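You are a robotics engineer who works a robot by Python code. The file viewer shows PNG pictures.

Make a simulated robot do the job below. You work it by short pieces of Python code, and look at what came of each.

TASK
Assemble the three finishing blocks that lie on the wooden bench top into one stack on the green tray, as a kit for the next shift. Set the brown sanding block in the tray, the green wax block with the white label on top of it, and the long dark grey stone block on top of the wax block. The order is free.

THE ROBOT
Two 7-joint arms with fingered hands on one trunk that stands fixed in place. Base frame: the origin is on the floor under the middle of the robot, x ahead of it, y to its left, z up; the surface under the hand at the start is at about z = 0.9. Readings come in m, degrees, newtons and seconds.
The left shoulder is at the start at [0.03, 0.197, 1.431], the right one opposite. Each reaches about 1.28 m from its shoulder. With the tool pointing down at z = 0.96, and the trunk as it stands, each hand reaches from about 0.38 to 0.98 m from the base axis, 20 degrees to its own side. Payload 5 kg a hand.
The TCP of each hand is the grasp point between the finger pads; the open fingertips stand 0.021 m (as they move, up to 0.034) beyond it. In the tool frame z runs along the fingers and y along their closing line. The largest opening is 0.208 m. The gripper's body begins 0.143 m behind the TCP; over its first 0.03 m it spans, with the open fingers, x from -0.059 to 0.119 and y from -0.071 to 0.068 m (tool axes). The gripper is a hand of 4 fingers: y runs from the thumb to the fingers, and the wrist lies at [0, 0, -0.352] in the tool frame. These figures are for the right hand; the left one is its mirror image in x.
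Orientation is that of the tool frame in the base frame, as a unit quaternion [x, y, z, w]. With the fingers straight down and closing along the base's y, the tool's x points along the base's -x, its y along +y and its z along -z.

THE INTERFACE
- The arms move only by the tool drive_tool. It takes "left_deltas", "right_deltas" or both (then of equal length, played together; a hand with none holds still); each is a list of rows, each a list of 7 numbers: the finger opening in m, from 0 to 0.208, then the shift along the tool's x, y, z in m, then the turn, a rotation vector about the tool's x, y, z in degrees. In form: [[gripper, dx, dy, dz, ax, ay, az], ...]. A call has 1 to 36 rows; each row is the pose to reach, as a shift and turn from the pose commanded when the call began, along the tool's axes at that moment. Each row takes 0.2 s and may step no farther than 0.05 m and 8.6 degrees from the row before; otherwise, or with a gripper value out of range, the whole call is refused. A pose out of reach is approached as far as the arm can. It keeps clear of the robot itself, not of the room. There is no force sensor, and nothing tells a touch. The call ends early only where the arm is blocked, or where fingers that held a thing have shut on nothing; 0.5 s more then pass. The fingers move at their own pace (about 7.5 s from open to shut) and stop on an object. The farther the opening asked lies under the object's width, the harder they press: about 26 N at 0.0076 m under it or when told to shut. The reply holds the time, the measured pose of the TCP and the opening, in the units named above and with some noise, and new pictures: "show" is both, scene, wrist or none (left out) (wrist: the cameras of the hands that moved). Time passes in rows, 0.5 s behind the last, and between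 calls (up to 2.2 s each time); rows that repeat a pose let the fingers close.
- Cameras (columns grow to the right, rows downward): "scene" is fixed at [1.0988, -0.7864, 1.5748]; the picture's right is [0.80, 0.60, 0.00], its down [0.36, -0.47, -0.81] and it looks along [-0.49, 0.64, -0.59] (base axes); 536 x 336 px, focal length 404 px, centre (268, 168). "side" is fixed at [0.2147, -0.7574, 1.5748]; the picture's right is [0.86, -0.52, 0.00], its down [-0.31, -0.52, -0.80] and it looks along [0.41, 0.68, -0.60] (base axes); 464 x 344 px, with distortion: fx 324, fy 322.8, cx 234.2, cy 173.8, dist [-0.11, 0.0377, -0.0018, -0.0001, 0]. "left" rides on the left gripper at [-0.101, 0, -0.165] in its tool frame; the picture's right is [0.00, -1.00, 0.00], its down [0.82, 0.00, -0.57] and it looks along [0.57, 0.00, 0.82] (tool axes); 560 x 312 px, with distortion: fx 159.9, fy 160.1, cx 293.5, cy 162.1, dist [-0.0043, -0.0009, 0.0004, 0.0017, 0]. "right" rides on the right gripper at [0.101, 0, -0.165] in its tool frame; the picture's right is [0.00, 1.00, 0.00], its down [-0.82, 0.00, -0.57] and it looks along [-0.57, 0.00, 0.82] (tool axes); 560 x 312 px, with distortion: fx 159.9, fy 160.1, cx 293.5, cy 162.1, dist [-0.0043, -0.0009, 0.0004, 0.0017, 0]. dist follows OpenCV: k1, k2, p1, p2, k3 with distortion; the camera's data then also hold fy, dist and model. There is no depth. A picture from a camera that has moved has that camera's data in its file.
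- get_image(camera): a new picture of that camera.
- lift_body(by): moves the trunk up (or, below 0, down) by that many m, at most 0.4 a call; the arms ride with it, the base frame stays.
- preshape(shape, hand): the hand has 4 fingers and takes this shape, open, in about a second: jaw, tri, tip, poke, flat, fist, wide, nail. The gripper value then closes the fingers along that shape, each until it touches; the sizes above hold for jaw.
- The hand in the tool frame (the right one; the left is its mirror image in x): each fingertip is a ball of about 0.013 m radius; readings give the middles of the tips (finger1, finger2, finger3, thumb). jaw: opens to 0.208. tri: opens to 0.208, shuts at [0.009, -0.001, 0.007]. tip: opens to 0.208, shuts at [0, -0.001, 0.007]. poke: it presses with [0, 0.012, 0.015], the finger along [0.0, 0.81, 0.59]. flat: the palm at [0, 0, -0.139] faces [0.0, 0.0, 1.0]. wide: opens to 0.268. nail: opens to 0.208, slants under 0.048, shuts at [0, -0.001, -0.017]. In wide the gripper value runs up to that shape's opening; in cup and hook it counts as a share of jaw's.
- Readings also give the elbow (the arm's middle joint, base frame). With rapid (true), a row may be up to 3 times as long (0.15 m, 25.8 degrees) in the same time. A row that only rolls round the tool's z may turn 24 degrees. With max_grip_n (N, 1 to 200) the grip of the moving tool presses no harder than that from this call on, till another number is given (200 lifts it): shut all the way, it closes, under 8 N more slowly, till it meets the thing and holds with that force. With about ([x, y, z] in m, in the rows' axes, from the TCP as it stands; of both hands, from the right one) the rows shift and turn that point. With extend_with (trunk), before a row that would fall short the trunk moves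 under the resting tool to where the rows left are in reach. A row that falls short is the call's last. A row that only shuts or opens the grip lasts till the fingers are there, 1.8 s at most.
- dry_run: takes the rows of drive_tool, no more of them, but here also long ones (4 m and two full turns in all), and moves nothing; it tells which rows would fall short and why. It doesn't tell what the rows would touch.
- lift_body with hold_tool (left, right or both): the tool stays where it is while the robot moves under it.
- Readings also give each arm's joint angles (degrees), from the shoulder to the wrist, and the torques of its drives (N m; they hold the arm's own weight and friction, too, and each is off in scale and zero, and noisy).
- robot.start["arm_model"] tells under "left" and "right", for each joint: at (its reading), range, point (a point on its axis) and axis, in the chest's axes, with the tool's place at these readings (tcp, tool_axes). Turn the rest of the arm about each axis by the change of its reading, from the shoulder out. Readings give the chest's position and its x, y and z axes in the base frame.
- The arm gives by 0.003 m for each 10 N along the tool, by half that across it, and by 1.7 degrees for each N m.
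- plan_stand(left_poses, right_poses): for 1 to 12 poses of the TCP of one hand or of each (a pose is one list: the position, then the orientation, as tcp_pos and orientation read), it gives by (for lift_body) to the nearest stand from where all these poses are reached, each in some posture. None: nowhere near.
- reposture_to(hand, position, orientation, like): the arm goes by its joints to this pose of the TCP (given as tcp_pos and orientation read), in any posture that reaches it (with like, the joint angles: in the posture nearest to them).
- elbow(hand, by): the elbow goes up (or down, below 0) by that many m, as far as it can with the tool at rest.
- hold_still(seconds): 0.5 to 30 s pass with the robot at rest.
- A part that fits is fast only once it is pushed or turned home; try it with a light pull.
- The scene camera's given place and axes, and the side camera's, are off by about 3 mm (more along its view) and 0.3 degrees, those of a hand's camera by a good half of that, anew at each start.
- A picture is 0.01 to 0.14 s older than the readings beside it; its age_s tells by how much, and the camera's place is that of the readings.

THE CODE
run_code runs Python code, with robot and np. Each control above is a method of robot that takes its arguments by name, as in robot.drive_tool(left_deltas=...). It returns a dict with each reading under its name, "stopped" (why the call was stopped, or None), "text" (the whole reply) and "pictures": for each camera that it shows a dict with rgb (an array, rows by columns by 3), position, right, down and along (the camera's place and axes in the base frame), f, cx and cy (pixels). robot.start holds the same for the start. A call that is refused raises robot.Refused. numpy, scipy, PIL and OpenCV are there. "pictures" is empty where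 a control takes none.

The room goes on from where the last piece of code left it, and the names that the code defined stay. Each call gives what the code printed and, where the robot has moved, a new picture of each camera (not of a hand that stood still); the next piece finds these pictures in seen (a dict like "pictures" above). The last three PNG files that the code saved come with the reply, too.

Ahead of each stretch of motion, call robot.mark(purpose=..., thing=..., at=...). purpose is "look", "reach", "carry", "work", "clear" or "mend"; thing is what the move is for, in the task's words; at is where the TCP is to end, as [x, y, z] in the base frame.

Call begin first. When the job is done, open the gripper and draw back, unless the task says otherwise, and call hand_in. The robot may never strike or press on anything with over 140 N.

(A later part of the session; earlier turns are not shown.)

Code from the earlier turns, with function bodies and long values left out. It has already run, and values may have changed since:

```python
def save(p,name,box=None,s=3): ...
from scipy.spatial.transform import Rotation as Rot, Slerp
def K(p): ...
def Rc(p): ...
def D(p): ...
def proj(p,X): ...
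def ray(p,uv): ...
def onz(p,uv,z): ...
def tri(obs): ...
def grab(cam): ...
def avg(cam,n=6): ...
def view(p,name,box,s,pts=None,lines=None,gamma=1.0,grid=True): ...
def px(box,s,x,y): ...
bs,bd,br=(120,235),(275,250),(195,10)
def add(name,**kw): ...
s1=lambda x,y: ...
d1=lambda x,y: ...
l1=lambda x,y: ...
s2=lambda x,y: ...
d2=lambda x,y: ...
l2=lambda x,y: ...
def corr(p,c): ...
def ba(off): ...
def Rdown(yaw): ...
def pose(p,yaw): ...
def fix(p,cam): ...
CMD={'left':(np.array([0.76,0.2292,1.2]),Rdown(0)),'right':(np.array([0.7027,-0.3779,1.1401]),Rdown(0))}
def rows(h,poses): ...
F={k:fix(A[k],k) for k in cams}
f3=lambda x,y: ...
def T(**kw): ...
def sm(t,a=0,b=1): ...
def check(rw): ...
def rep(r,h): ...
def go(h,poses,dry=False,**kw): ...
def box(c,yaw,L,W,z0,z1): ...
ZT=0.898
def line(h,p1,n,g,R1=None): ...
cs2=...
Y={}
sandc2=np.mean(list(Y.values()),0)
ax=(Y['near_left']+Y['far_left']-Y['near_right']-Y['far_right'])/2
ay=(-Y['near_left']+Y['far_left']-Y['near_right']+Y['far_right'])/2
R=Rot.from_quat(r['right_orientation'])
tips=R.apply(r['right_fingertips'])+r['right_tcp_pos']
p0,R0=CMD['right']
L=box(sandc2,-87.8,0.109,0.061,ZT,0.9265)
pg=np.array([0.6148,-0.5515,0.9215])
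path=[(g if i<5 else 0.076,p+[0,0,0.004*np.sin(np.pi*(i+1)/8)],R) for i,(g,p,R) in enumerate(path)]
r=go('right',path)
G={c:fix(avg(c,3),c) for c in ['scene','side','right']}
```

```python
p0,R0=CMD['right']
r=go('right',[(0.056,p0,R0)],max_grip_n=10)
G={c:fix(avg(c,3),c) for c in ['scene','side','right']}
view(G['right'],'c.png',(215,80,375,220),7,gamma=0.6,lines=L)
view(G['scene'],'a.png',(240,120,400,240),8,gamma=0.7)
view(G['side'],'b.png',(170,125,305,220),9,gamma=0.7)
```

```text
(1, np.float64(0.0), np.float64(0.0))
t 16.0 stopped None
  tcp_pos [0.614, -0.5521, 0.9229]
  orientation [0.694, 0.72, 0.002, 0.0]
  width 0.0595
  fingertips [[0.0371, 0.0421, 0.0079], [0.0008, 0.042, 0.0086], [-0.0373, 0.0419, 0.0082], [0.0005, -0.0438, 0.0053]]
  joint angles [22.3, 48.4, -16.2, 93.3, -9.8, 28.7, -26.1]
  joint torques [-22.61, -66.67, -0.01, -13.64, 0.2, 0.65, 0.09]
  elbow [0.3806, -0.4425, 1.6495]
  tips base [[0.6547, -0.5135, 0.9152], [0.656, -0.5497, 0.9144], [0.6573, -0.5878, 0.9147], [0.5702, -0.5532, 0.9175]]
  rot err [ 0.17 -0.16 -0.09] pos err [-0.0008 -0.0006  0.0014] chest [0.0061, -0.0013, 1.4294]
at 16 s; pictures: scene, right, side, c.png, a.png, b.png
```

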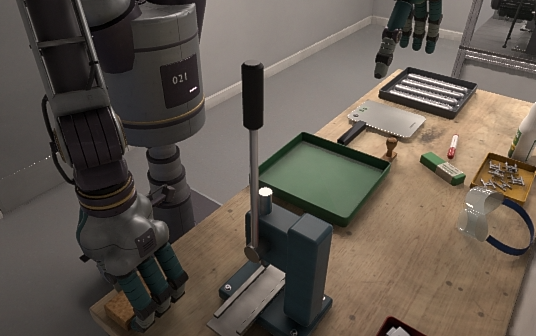

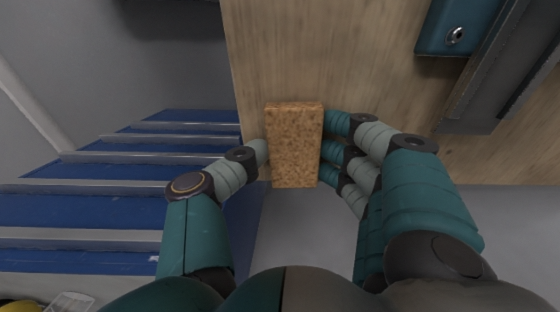

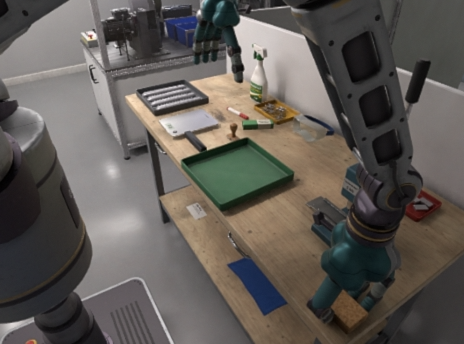

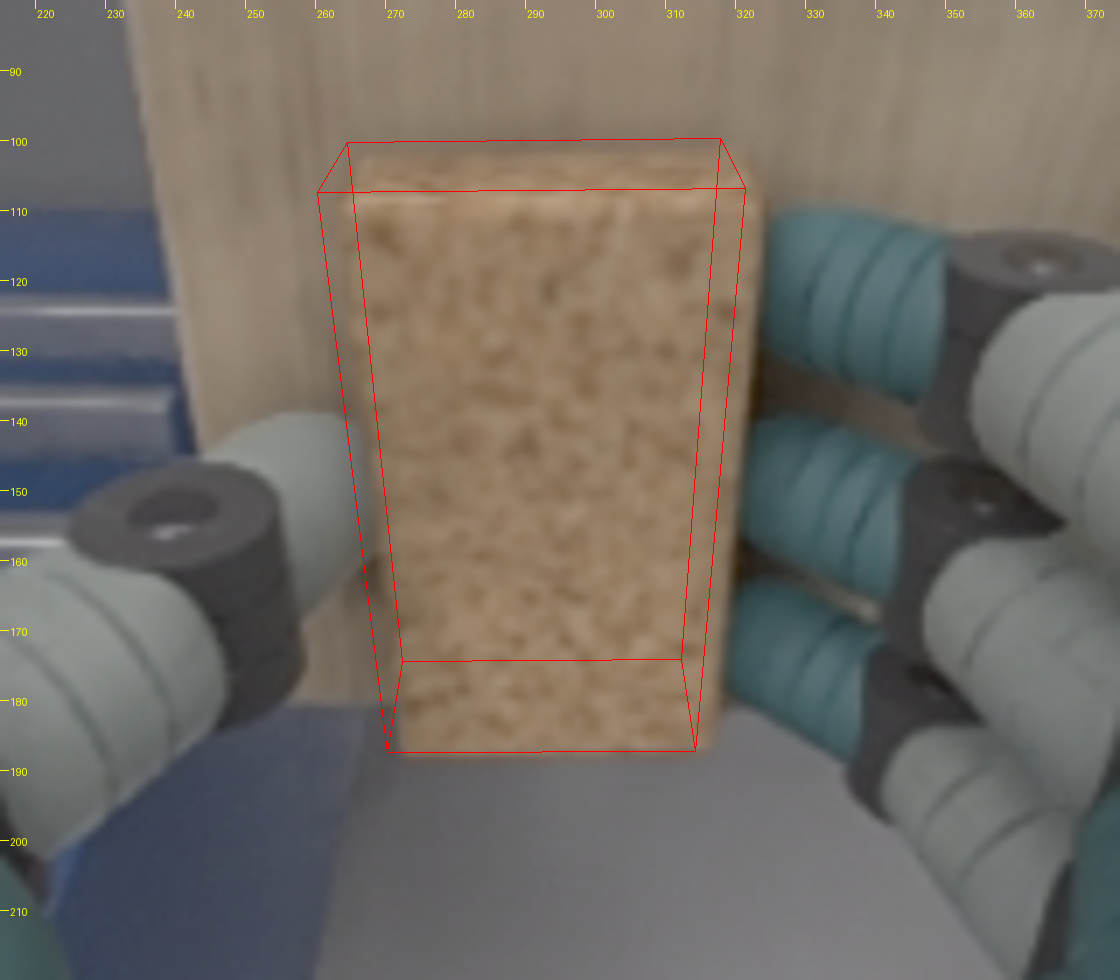

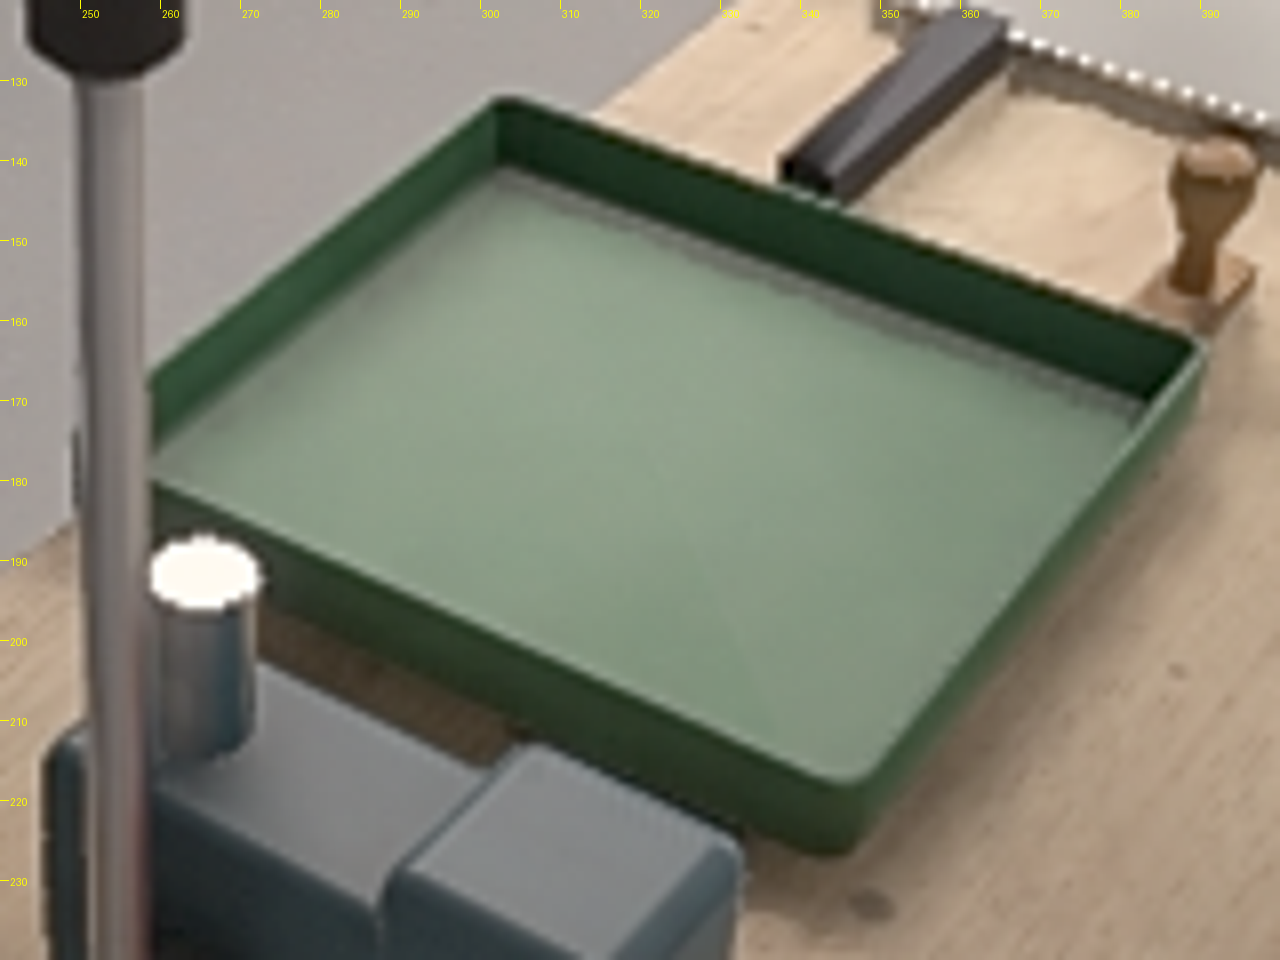

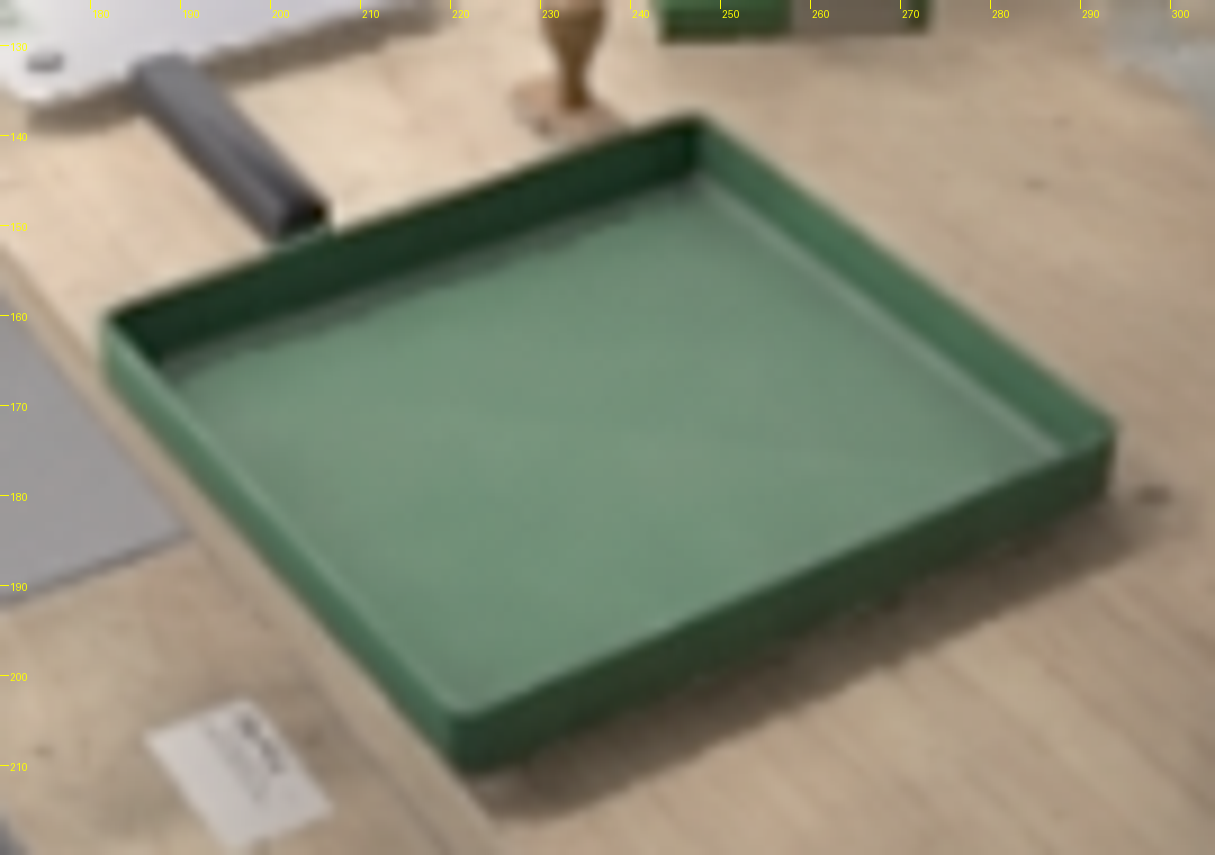

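```python
print('floor',tri([(G['scene'],px((240,120),8,500,165)),(F['left'],f3(977,486))]),tri([(G['side'],px((170,125),9,697,175)),(F['left'],f3(1003,217)),(F['right'],f3(1435,428))]))
from scipy.interpolate import BSpline
def spline(ctrl,n,ease=1.0):
    c=np.array(ctrl,float);k=min(3,len(c)-1)
    kn=np.r_[np.zeros(k),np.linspace(0,1,len(c)-k+1),np.ones(k)]
    P=BSpline(kn,c,k)(np.linspace(0,1,2000)); s=np.r_[0,np.cumsum(np.linalg.norm(np.diff(P,axis=0),axis=1))];s/=s[-1]
    t=np.arange(1,n+1)/n; u=ease*(10*t**3-15*t**4+6*t**5)+(1-ease)*sm(t)
    return np.array([np.interp(u,s,P[:,j]) for j in range(3)]).T,u
p0,R0=CMD['right']; pt=np.array([0.685,-0.002,0.9243])
P,u=spline([p0,p0+[0,0,0.05],[0.612,-0.50,0.995],[0.612,-0.28,0.995],[0.675,-0.05,0.995],pt+[0,0,0.05],pt],28,0.5)
path=[(0.056,p,Rdown(-87.8)) for p in P]
print(P.round(3))
robot.mark(purpose='carry',thing='brown sanding block',at=pt.tolist())
r=go('right',path)
G={c:fix(avg(c,3),c) for c in ['scene','side','right']}
L=box(r['right_tcp_pos'],-87.8,0.109,0.061,r['right_tcp_pos'][2]-0.025,r['right_tcp_pos'][2]+0.0036)
view(G['right'],'c.png',(215,80,375,220),7,gamma=0.6,lines=L)
view(G['scene'],'a.png',(280,130,370,210),12,gamma=0.7)
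view(G['side'],'b.png',(195,130,285,200),12,gamma=0.7)
```

```text
floor (array([0.5476, 0.1179, 0.9122]), [array([-0.4, -0.4]), array([-0. , -0.5])]) (array([0.8147, 0.1296, 0.91  ]), [array([ 0.4, -0.3]), array([-0.7,  1. ]), array([-0.9,  0.1])])
[[ 0.615 -0.551  0.923]
 [ 0.615 -0.551  0.927]
 [ 0.615 -0.551  0.935]
 [ 0.615 -0.549  0.946]
 [ 0.614 -0.543  0.96 ]
 [ 0.614 -0.529  0.974]
 [ 0.613 -0.508  0.983]
 [ 0.613 -0.482  0.988]
 [ 0.612 -0.453  0.991]
 [ 0.613 -0.421  0.993]
 [ 0.613 -0.386  0.994]
 [ 0.615 -0.349  0.995]
 [ 0.618 -0.312  0.995]
 [ 0.623 -0.274  0.995]
 [ 0.629 -0.236  0.995]
 [ 0.637 -0.199  0.995]
 [ 0.645 -0.164  0.994]
 [ 0.653 -0.13   0.993]
 [ 0.661 -0.099  0.992]
 [ 0.669 -0.07   0.989]
 [ 0.675 -0.045  0.985]
 [ 0.68  -0.024  0.976]
 [ 0.683 -0.011  0.963]
 [ 0.684 -0.005  0.949]
 [ 0.685 -0.003  0.938]
 [ 0.685 -0.002  0.93 ]
 [ 0.685 -0.002  0.926]
 [ 0.685 -0.002  0.924]]
(28, np.float64(0.0383), np.float64(0.0))
t 22.1 stopped None
  tcp_pos [0.6848, -0.0016, 0.9284]
  orientation [0.693, 0.721, 0.002, 0.0]
  width 0.0589
  fingertips [[0.0371, 0.0421, 0.0079], [0.0008, 0.042, 0.0086], [-0.0374, 0.0403, 0.0079], [0.0005, -0.0438, 0.0053]]
  joint angles [-26.5, 64.9, -20.6, 93.8, -1.0, 28.3, 15.1]
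  joint torques [-28.44, -64.97, -0.74, -13.37, 0.25, 0.58, 0.01]
  elbow [0.4391, -0.0809, 1.6496]
  tips base [[0.7254, 0.0372, 0.9207], [0.7268, 0.0009, 0.9199], [0.7266, -0.0374, 0.9205], [0.641, -0.0028, 0.923]]
  rot err [ 0.17 -0.16  0.07] pos err [-0.0002  0.0004  0.0041] chest [0.0072, 0.0014, 1.4287]
at 22 s; pictures: scene, right, side, c.png, a.png, b.png
```

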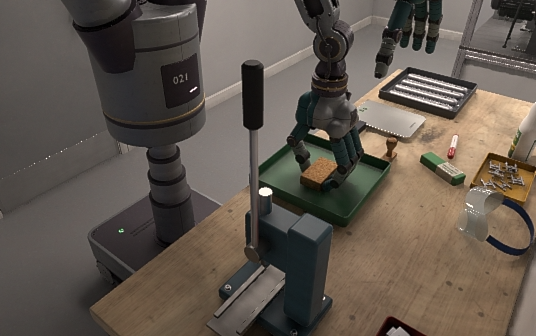

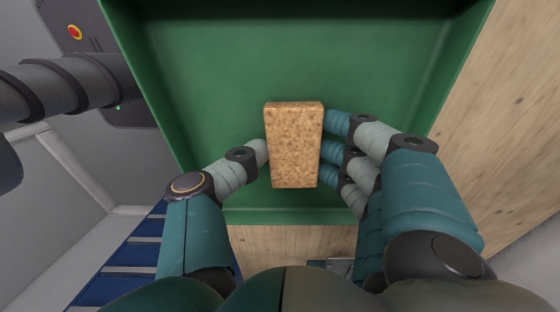

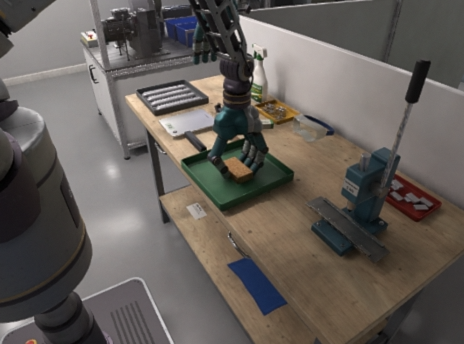

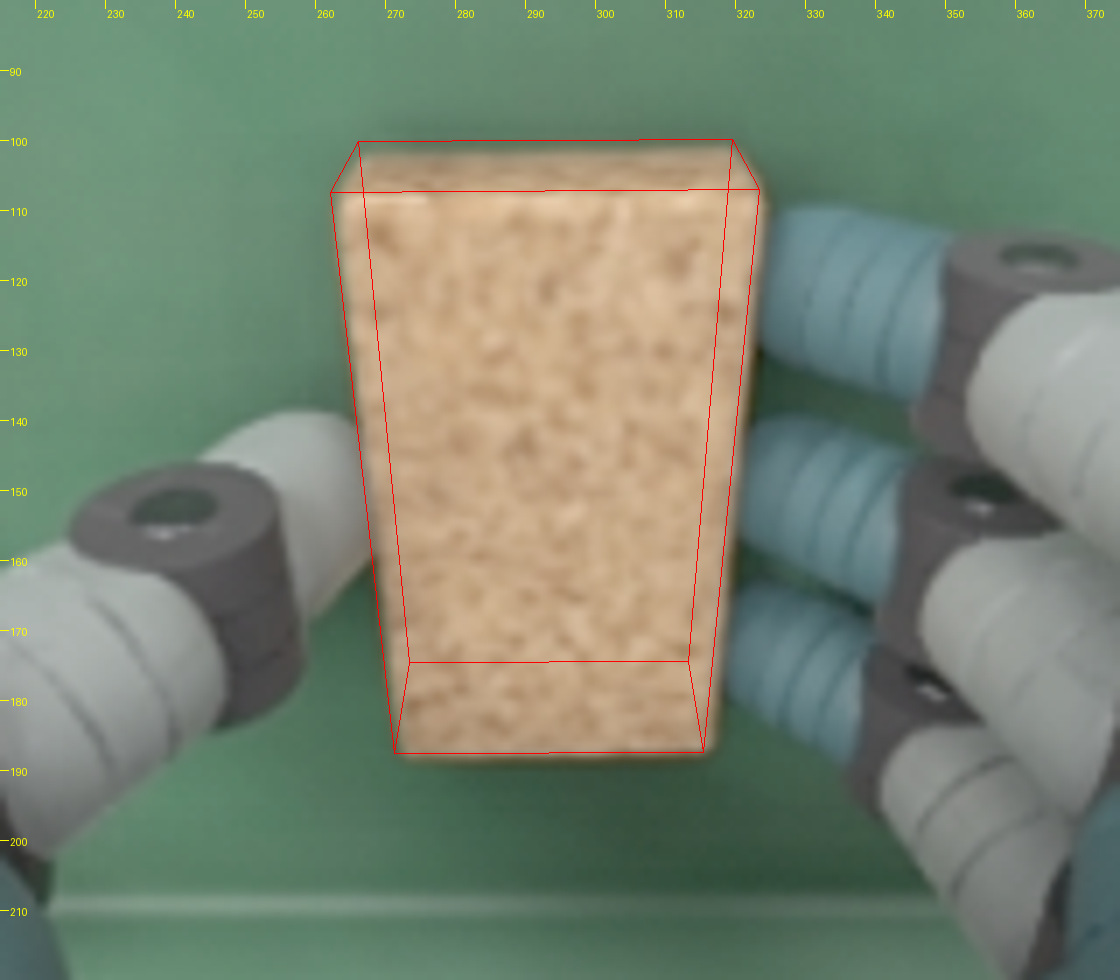

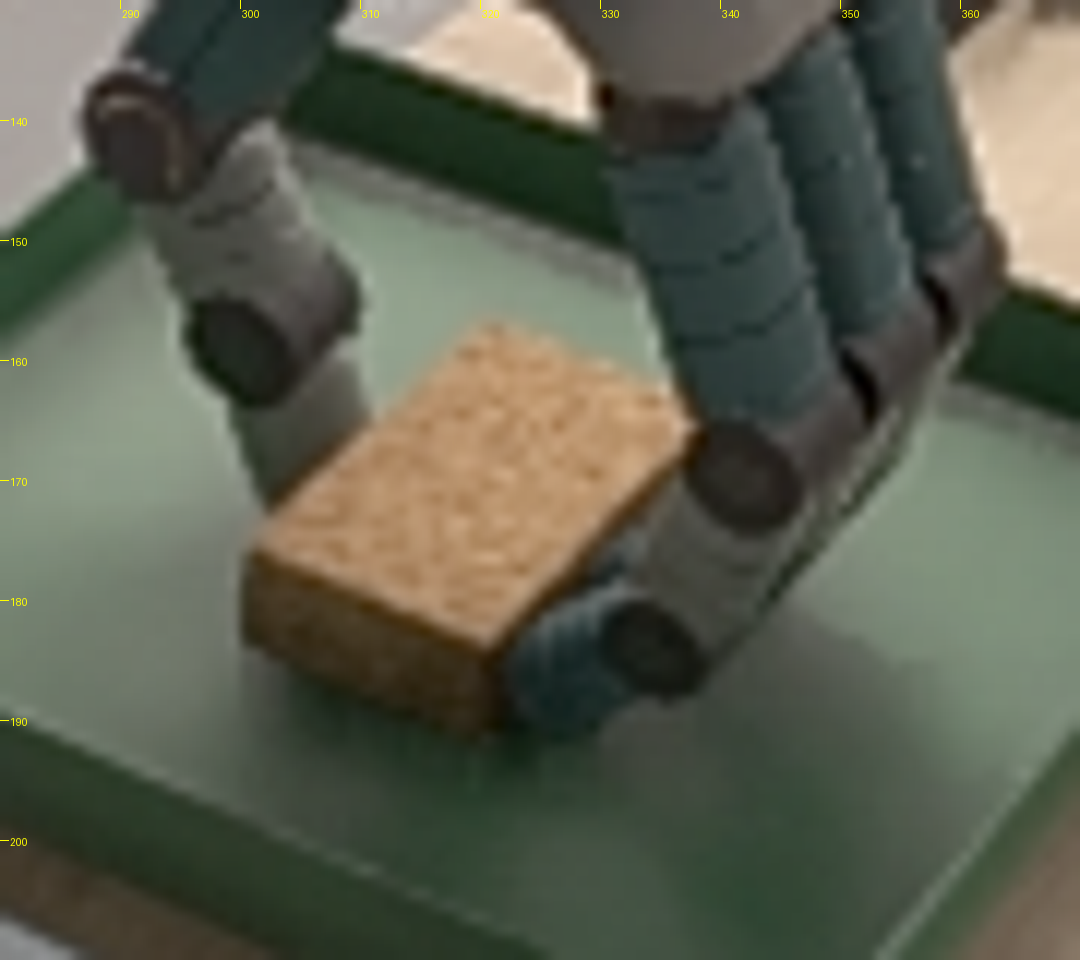

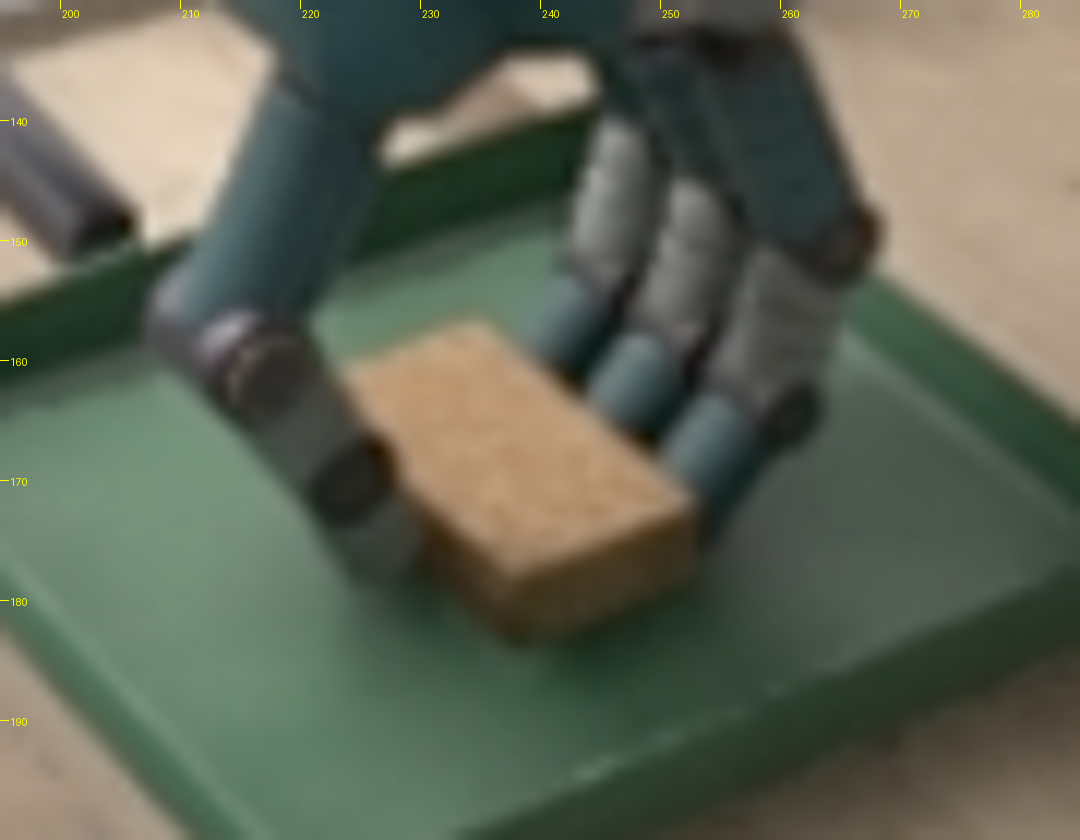

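```python
p0,R0=CMD['right']; pe=np.array([0.60,-0.38,1.06])
robot.mark(purpose='clear',thing='brown sanding block',at=pe.tolist())
p1=p0+[0,0,-0.001]
P,u=spline([p1,p1+[0,0,0.06],p1+[0,-0.01,0.12],[0.62,-0.2,1.06],pe],20,0.5)
path=[(0.056,p1,R0),(0.082,p1,R0)]+[(0.082,p,R0) for p in P]
r=go('right',path)
G={c:fix(avg(c,5),c) for c in ['scene','side','left']}
L=box([0.685,-0.0018],-87.8,0.109,0.061,0.9034,0.932)
view(G['left'],'c.png',(340,85,420,145),14,gamma=0.8)
view(G['scene'],'a.png',(290,145,350,200),18,gamma=0.7)
view(G['side'],'b.png',(210,148,265,192),20,gamma=0.7)
```

```text
(22, np.float64(0.0393), np.float64(0.0))
t 27.9 stopped None
  tcp_pos [0.5982, -0.3782, 1.0611]
  orientation [0.693, 0.721, 0.001, -0.001]
  width 0.0819
  fingertips [[0.0372, 0.0535, 0.0079], [0.0, 0.0536, 0.0081], [-0.0374, 0.0538, 0.007], [0.0001, -0.0554, 0.0063]]
  joint angles [-2.0, 34.7, -24.7, 111.2, -9.9, 30.5, -11.9]
  joint torques [-23.73, -52.36, 2.18, -16.06, 0.09, 0.42, -0.17]
  elbow [0.3366, -0.3345, 1.775]
  tips base [[0.6502, -0.3389, 1.0533], [0.6518, -0.3761, 1.053], [0.6534, -0.4134, 1.054], [0.5428, -0.3803, 1.0548]]
  rot err [0.16 0.   0.07] pos err [-0.0018  0.0018  0.0011] chest [0.0069, -0.0011, 1.4289]
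at 28 s; pictures: scene, right, side, c.png, a.png, b.png
```

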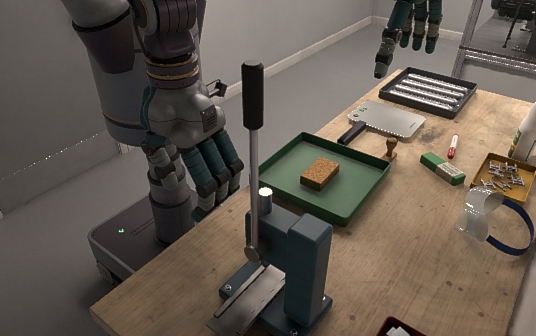

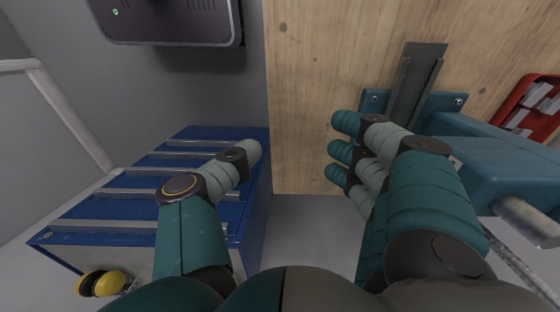

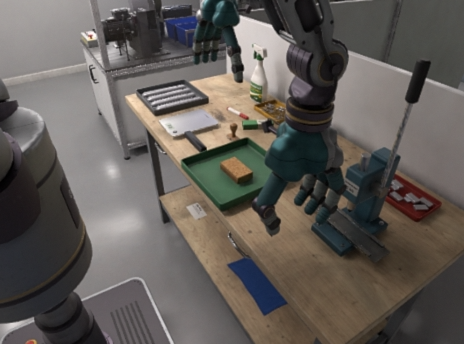

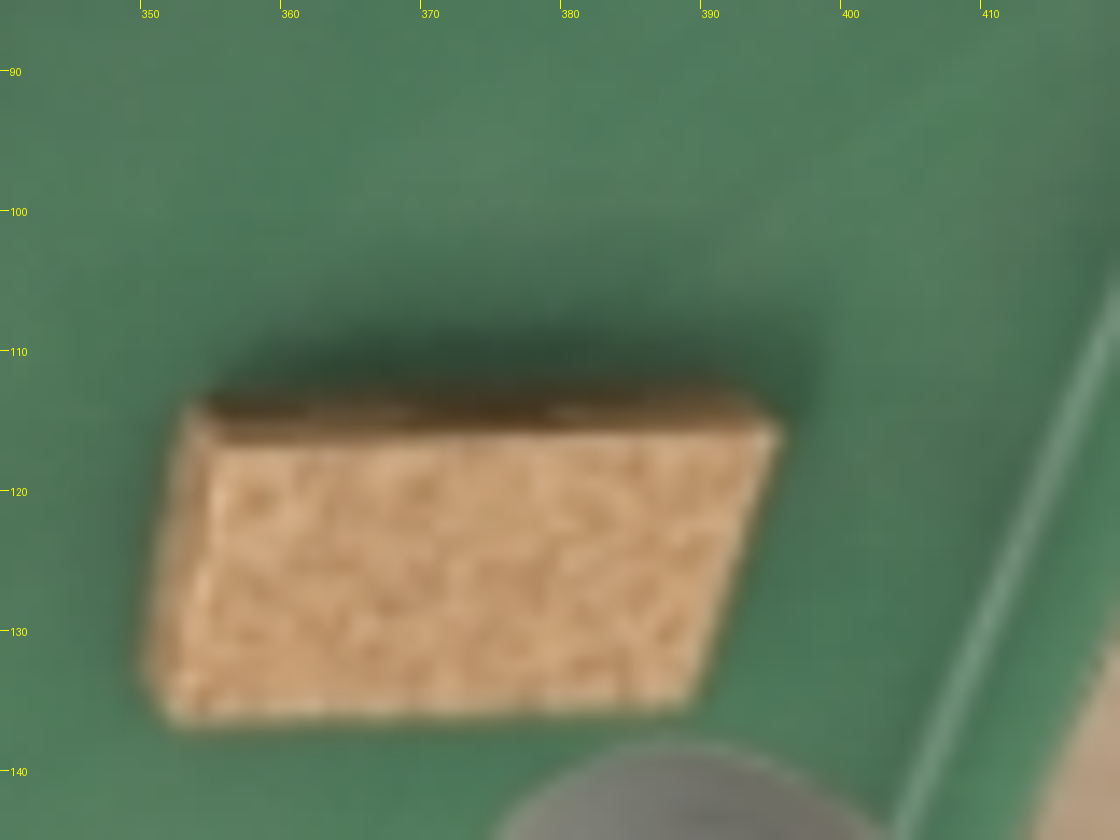

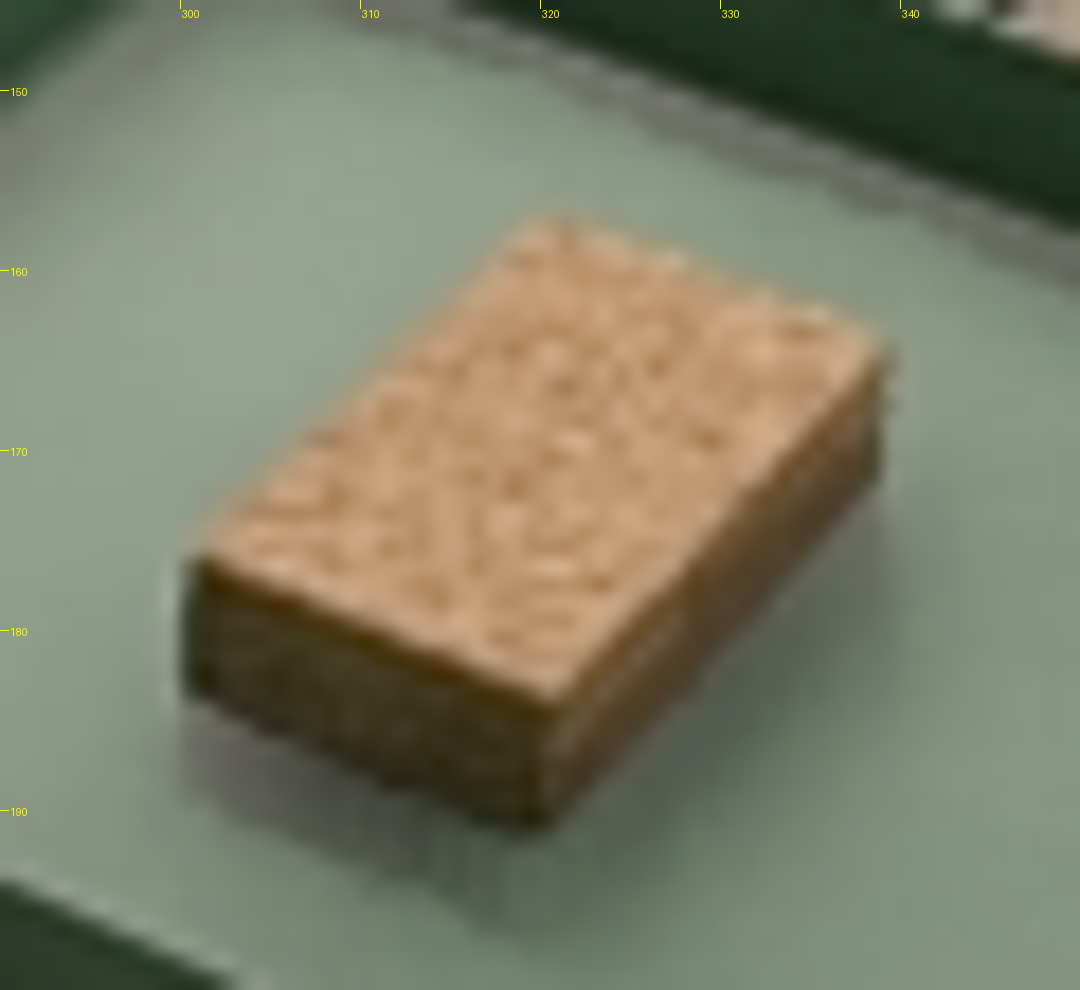

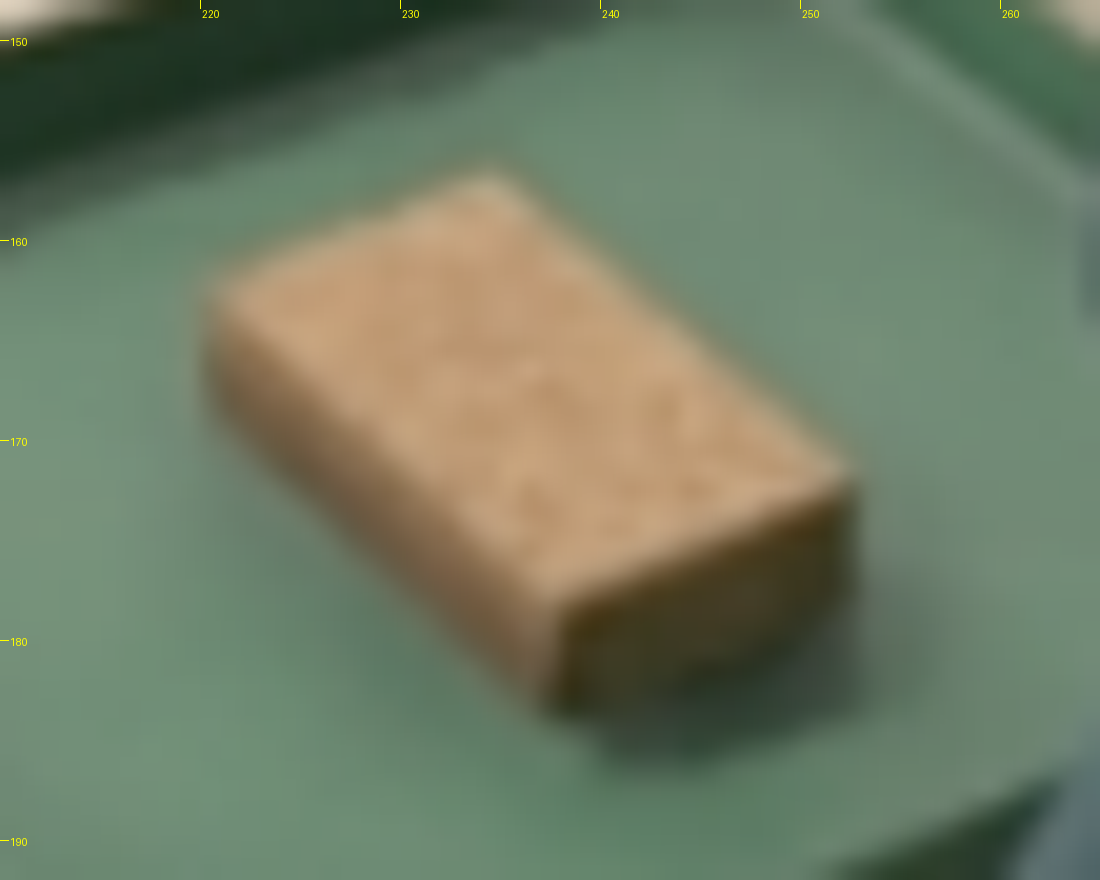

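```python
cs3={'near_left':((548,200),(200,285),(165,735)),'far_left':((900,335),(490,155),(210,447)),'far_right':((555,705),(865,475),(788,428)),'near_right':((180,550),(552,605),(690,715))}
for k,(a,b,c) in cs3.items():
    Y[k],e=tri([(G['scene'],px((290,145),18,*a)),(G['side'],px((210,148),20,*b)),(G['left'],px((340,85),14,*c))]);print(k,Y[k],e)
sandc3=np.mean(list(Y.values()),0)
ax=(Y['near_left']+Y['far_left']-Y['near_right']-Y['far_right'])/2
print(sandc3,np.degrees(np.arctan2(ax[1],ax[0]))-180)
print('bottle',onz(F['side'],f3(775,300),0.9))
waxc=np.array([0.9356,0.2372]);wy=-26.4;wd=np.array([np.cos(np.radians(wy)),np.sin(np.radians(wy))])
p0=CMD['left'][0]; pg=np.r_[waxc-0.005*wd,0.965]; N=25
path=[]
for i in range(1,N+1):
    t=i/N; path.append((0.058,p0+(pg-p0)*np.array([sm(t,0,.9),sm(t,0,.9),sm(t,0,1)]),Rdown(wy*sm(t,0,.9))))
robot.mark(purpose='reach',thing='green wax block',at=[float(pg[0]),float(pg[1]),0.921])
r=go('left',path)
G={c:fix(avg(c,3),c) for c in ['scene','side','left']}
LW=box(waxc,wy,0.1285,0.0375,ZT,0.9238)
view(G['left'],'c.png',(215,60,375,210),7,gamma=0.8,lines=LW)
```

```text
near_left [0.6491 0.0546 0.93  ] [array([-0.3,  0. ]), array([-0.3, -0.2]), array([ 0.2, -0.4])]
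far_left [0.7111 0.0589 0.9305] [array([ 0.3, -0.5]), array([-0.1,  0.4]), array([ 0.2, -0.1])]
far_right [ 0.7163 -0.0533  0.9306] [array([-0.2, -0.4]), array([0. , 0.2]), array([ 0. , -0.4])]
near_right [ 0.6539 -0.0557  0.9302] [array([-0.1, -0.3]), array([0. , 0.1]), array([-0. , -0.2])]
[0.6826   0.001125 0.930325] -87.42664053682311
bottle [1.09657516 0.46505511 0.9       ]
(25, np.float64(0.0181), np.float64(1.76))
t 33.8 stopped None
  tcp_pos [0.9295, 0.24, 0.9661]
  orientation [0.227, 0.974, 0.001, 0.0]
  width 0.0581
  fingertips [[-0.038, 0.0421, 0.0076], [-0.0005, 0.0426, 0.0077], [0.037, 0.0418, 0.0079], [0.0002, -0.0436, 0.0062]]
  joint angles [4.3, 77.8, -2.3, 36.9, -19.7, 64.7, 67.4]
  joint torques [-20.78, -62.41, 0.25, -18.95, -0.6, -0.48, -0.95]
  elbow [0.5061, 0.2507, 1.4728]
  tips base [[0.9822, 0.261, 0.9586], [0.9488, 0.278, 0.9585], [0.9148, 0.2939, 0.9583], [0.91, 0.201, 0.9598]]
  rot err [ 0.11 -0.03  0.16] pos err [-0.0016  0.0006  0.0011] chest [0.0067, -0.0011, 1.4277]
at 34 s; pictures: scene, left, side, c.png
```

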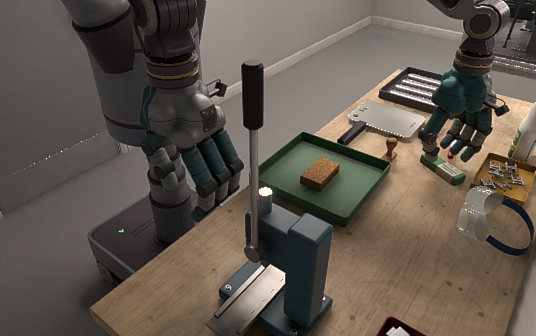

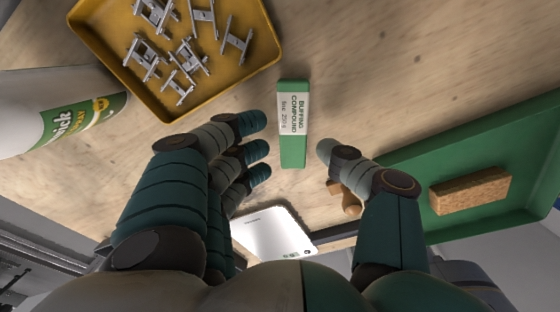

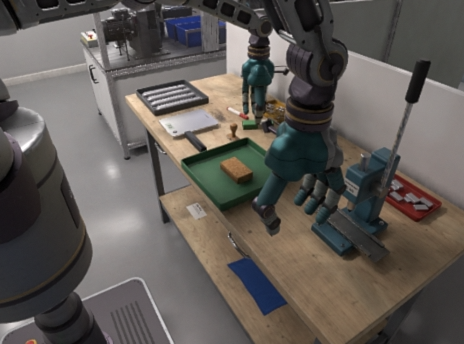

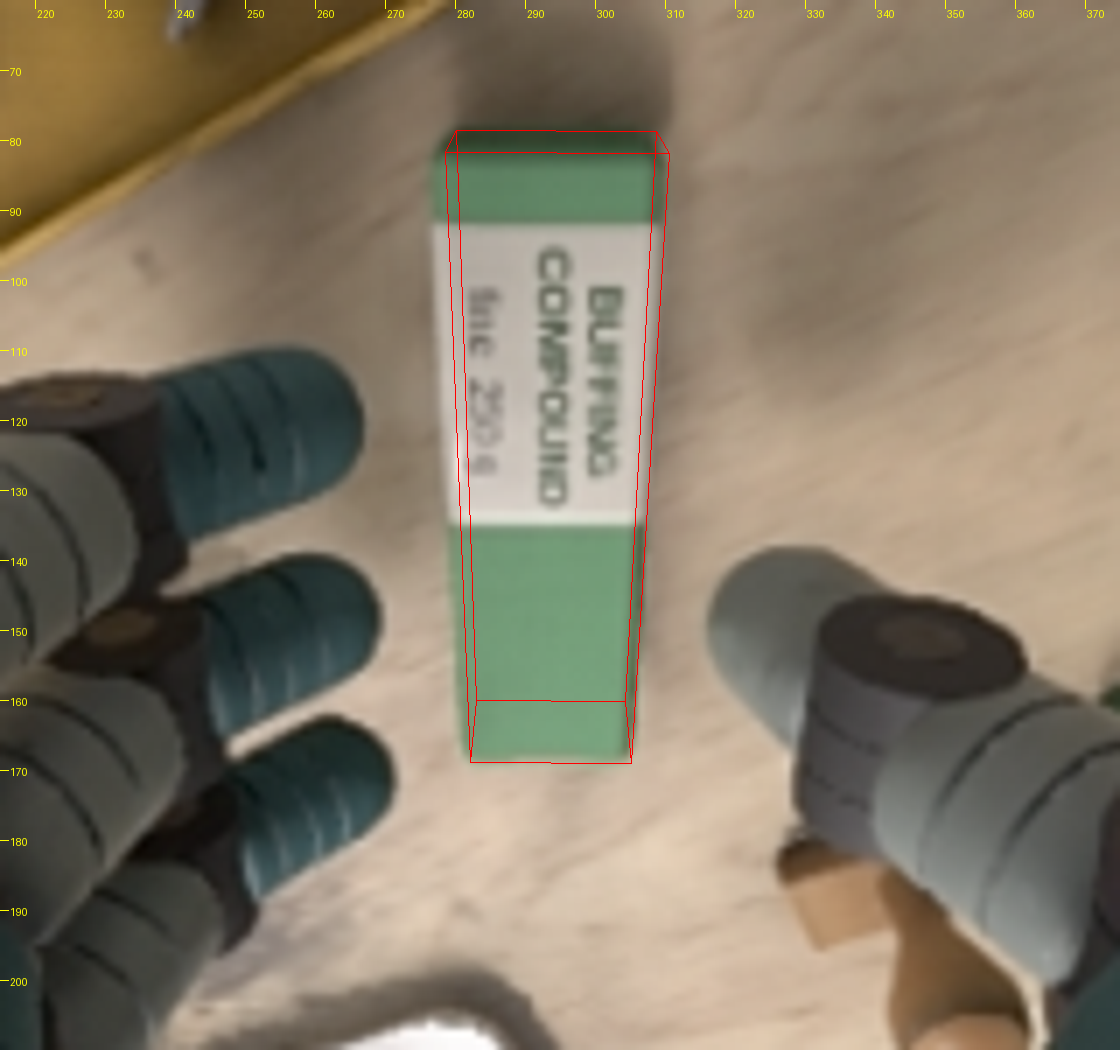

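```python
d,e=tri([(F['scene'],px((280,130),12,652,648)),(F['side'],px((195,130),12,792,418))]);print('DIP rel tip',d-np.array([0.7266,-0.0374,0.9205]),e)
W=[onz(G['left'],px((215,60),7,*q),0.9238) for q in [(429,155),(668,155),(632,766),(461,766)]]
print(np.round(W,4),np.mean(W,0)); a=(W[0]+W[1]-W[2]-W[3])/2;print(np.linalg.norm(a),np.degrees(np.arctan2(a[1],a[0])),np.linalg.norm(W[0]-W[1]),np.linalg.norm(W[2]-W[3]))
waxc=np.mean(W,0)[:2]; wn=np.array([-wd[1],wd[0]])
for q in [(752,6),(765,35),(760,20)]:
    m=onz(F['left'],f3(*q),0.909);print(m,(m[:2]-waxc)@wd,(m[:2]-waxc)@wn)
view(G['scene'],'a.png',(400,90,520,200),9,gamma=0.7)
```

```text
DIP rel tip [ 0.0247 -0.0095  0.0223] [array([-0.,  0.]), array([-0., -0.])]
[[1.0023 0.2281 0.9238]
 [0.9846 0.1921 0.9238]
 [0.8691 0.2492 0.9238]
 [0.8866 0.2851 0.9238]] [0.9356691  0.23862739 0.9238    ]
0.12892465716801957 -26.254544663584237 0.04011695569204064 0.03991183774498514
[0.94371528 0.31948654 0.909     ] -0.028745766780926958 0.07600410932414985
[0.92890888 0.31240327 0.909     ] -0.038858566175235226 0.06307608945696844
[0.93665574 0.31490911 0.909     ] -0.0330337952226258 0.06876512635473787
at 34 s; pictures: a.png
```

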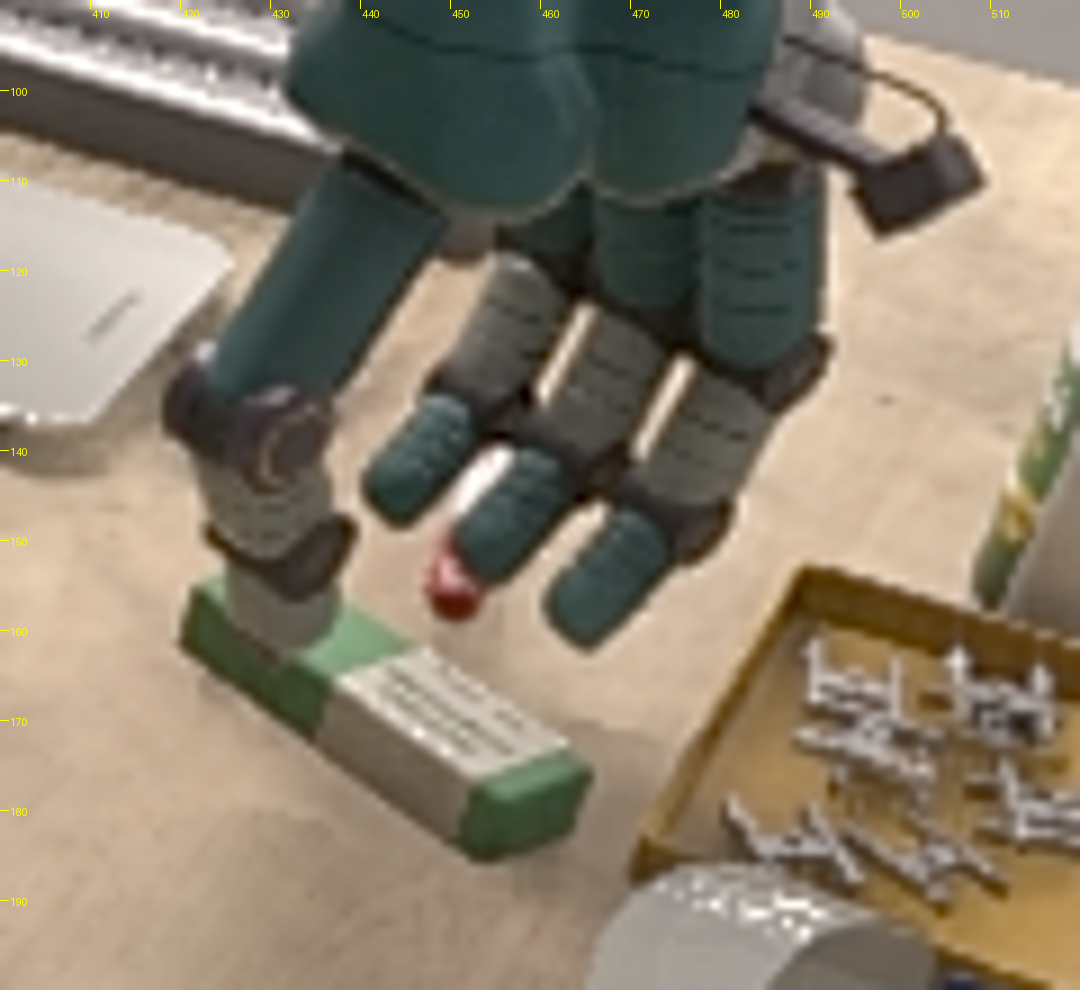

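```python
pg=np.r_[waxc-0.001*wd+[0.0016,0.0],0.9203]; wy=-26.3
robot.mark(purpose='reach',thing='green wax block',at=pg.round(4).tolist())
r=go('left',line('left',pg,6,0.052,Rdown(wy)))
G={c:fix(avg(c,2),c) for c in ['scene','left']}
LW=box(waxc,wy,0.129,0.04,ZT,0.9238)
view(G['left'],'c.png',(215,60,375,210),7,gamma=0.8,lines=LW)
view(G['scene'],'a.png',(400,90,520,200),9,gamma=0.7)
```

```text
(6, np.float64(0.0108), np.float64(0.02))
t 35.4 stopped None
  tcp_pos [0.935, 0.241, 0.9227]
  orientation [0.228, 0.974, -0.001, 0.0]
  width 0.0517
  fingertips [[-0.0359, 0.0378, 0.0086], [-0.0002, 0.0382, 0.0081], [0.0365, 0.0386, 0.0085], [0.0, -0.0405, 0.006]]
  joint angles [5.4, 84.2, -2.2, 28.4, -19.2, 66.4, 65.7]
  joint torques [-19.66, -58.73, -0.72, -16.99, -0.8, -0.8, -1.11]
  elbow [0.5082, 0.2442, 1.4198]
  tips base [[0.9839, 0.2589, 0.914], [0.9521, 0.2751, 0.9145], [0.9194, 0.2918, 0.9141], [0.917, 0.2047, 0.9168]]
  rot err [-0.11  0.03 -0.05] pos err [-0.0014  0.0019  0.0024] chest [0.0055, -0.0008, 1.4286]
at 35 s; pictures: scene, left, side, c.png, a.png
```

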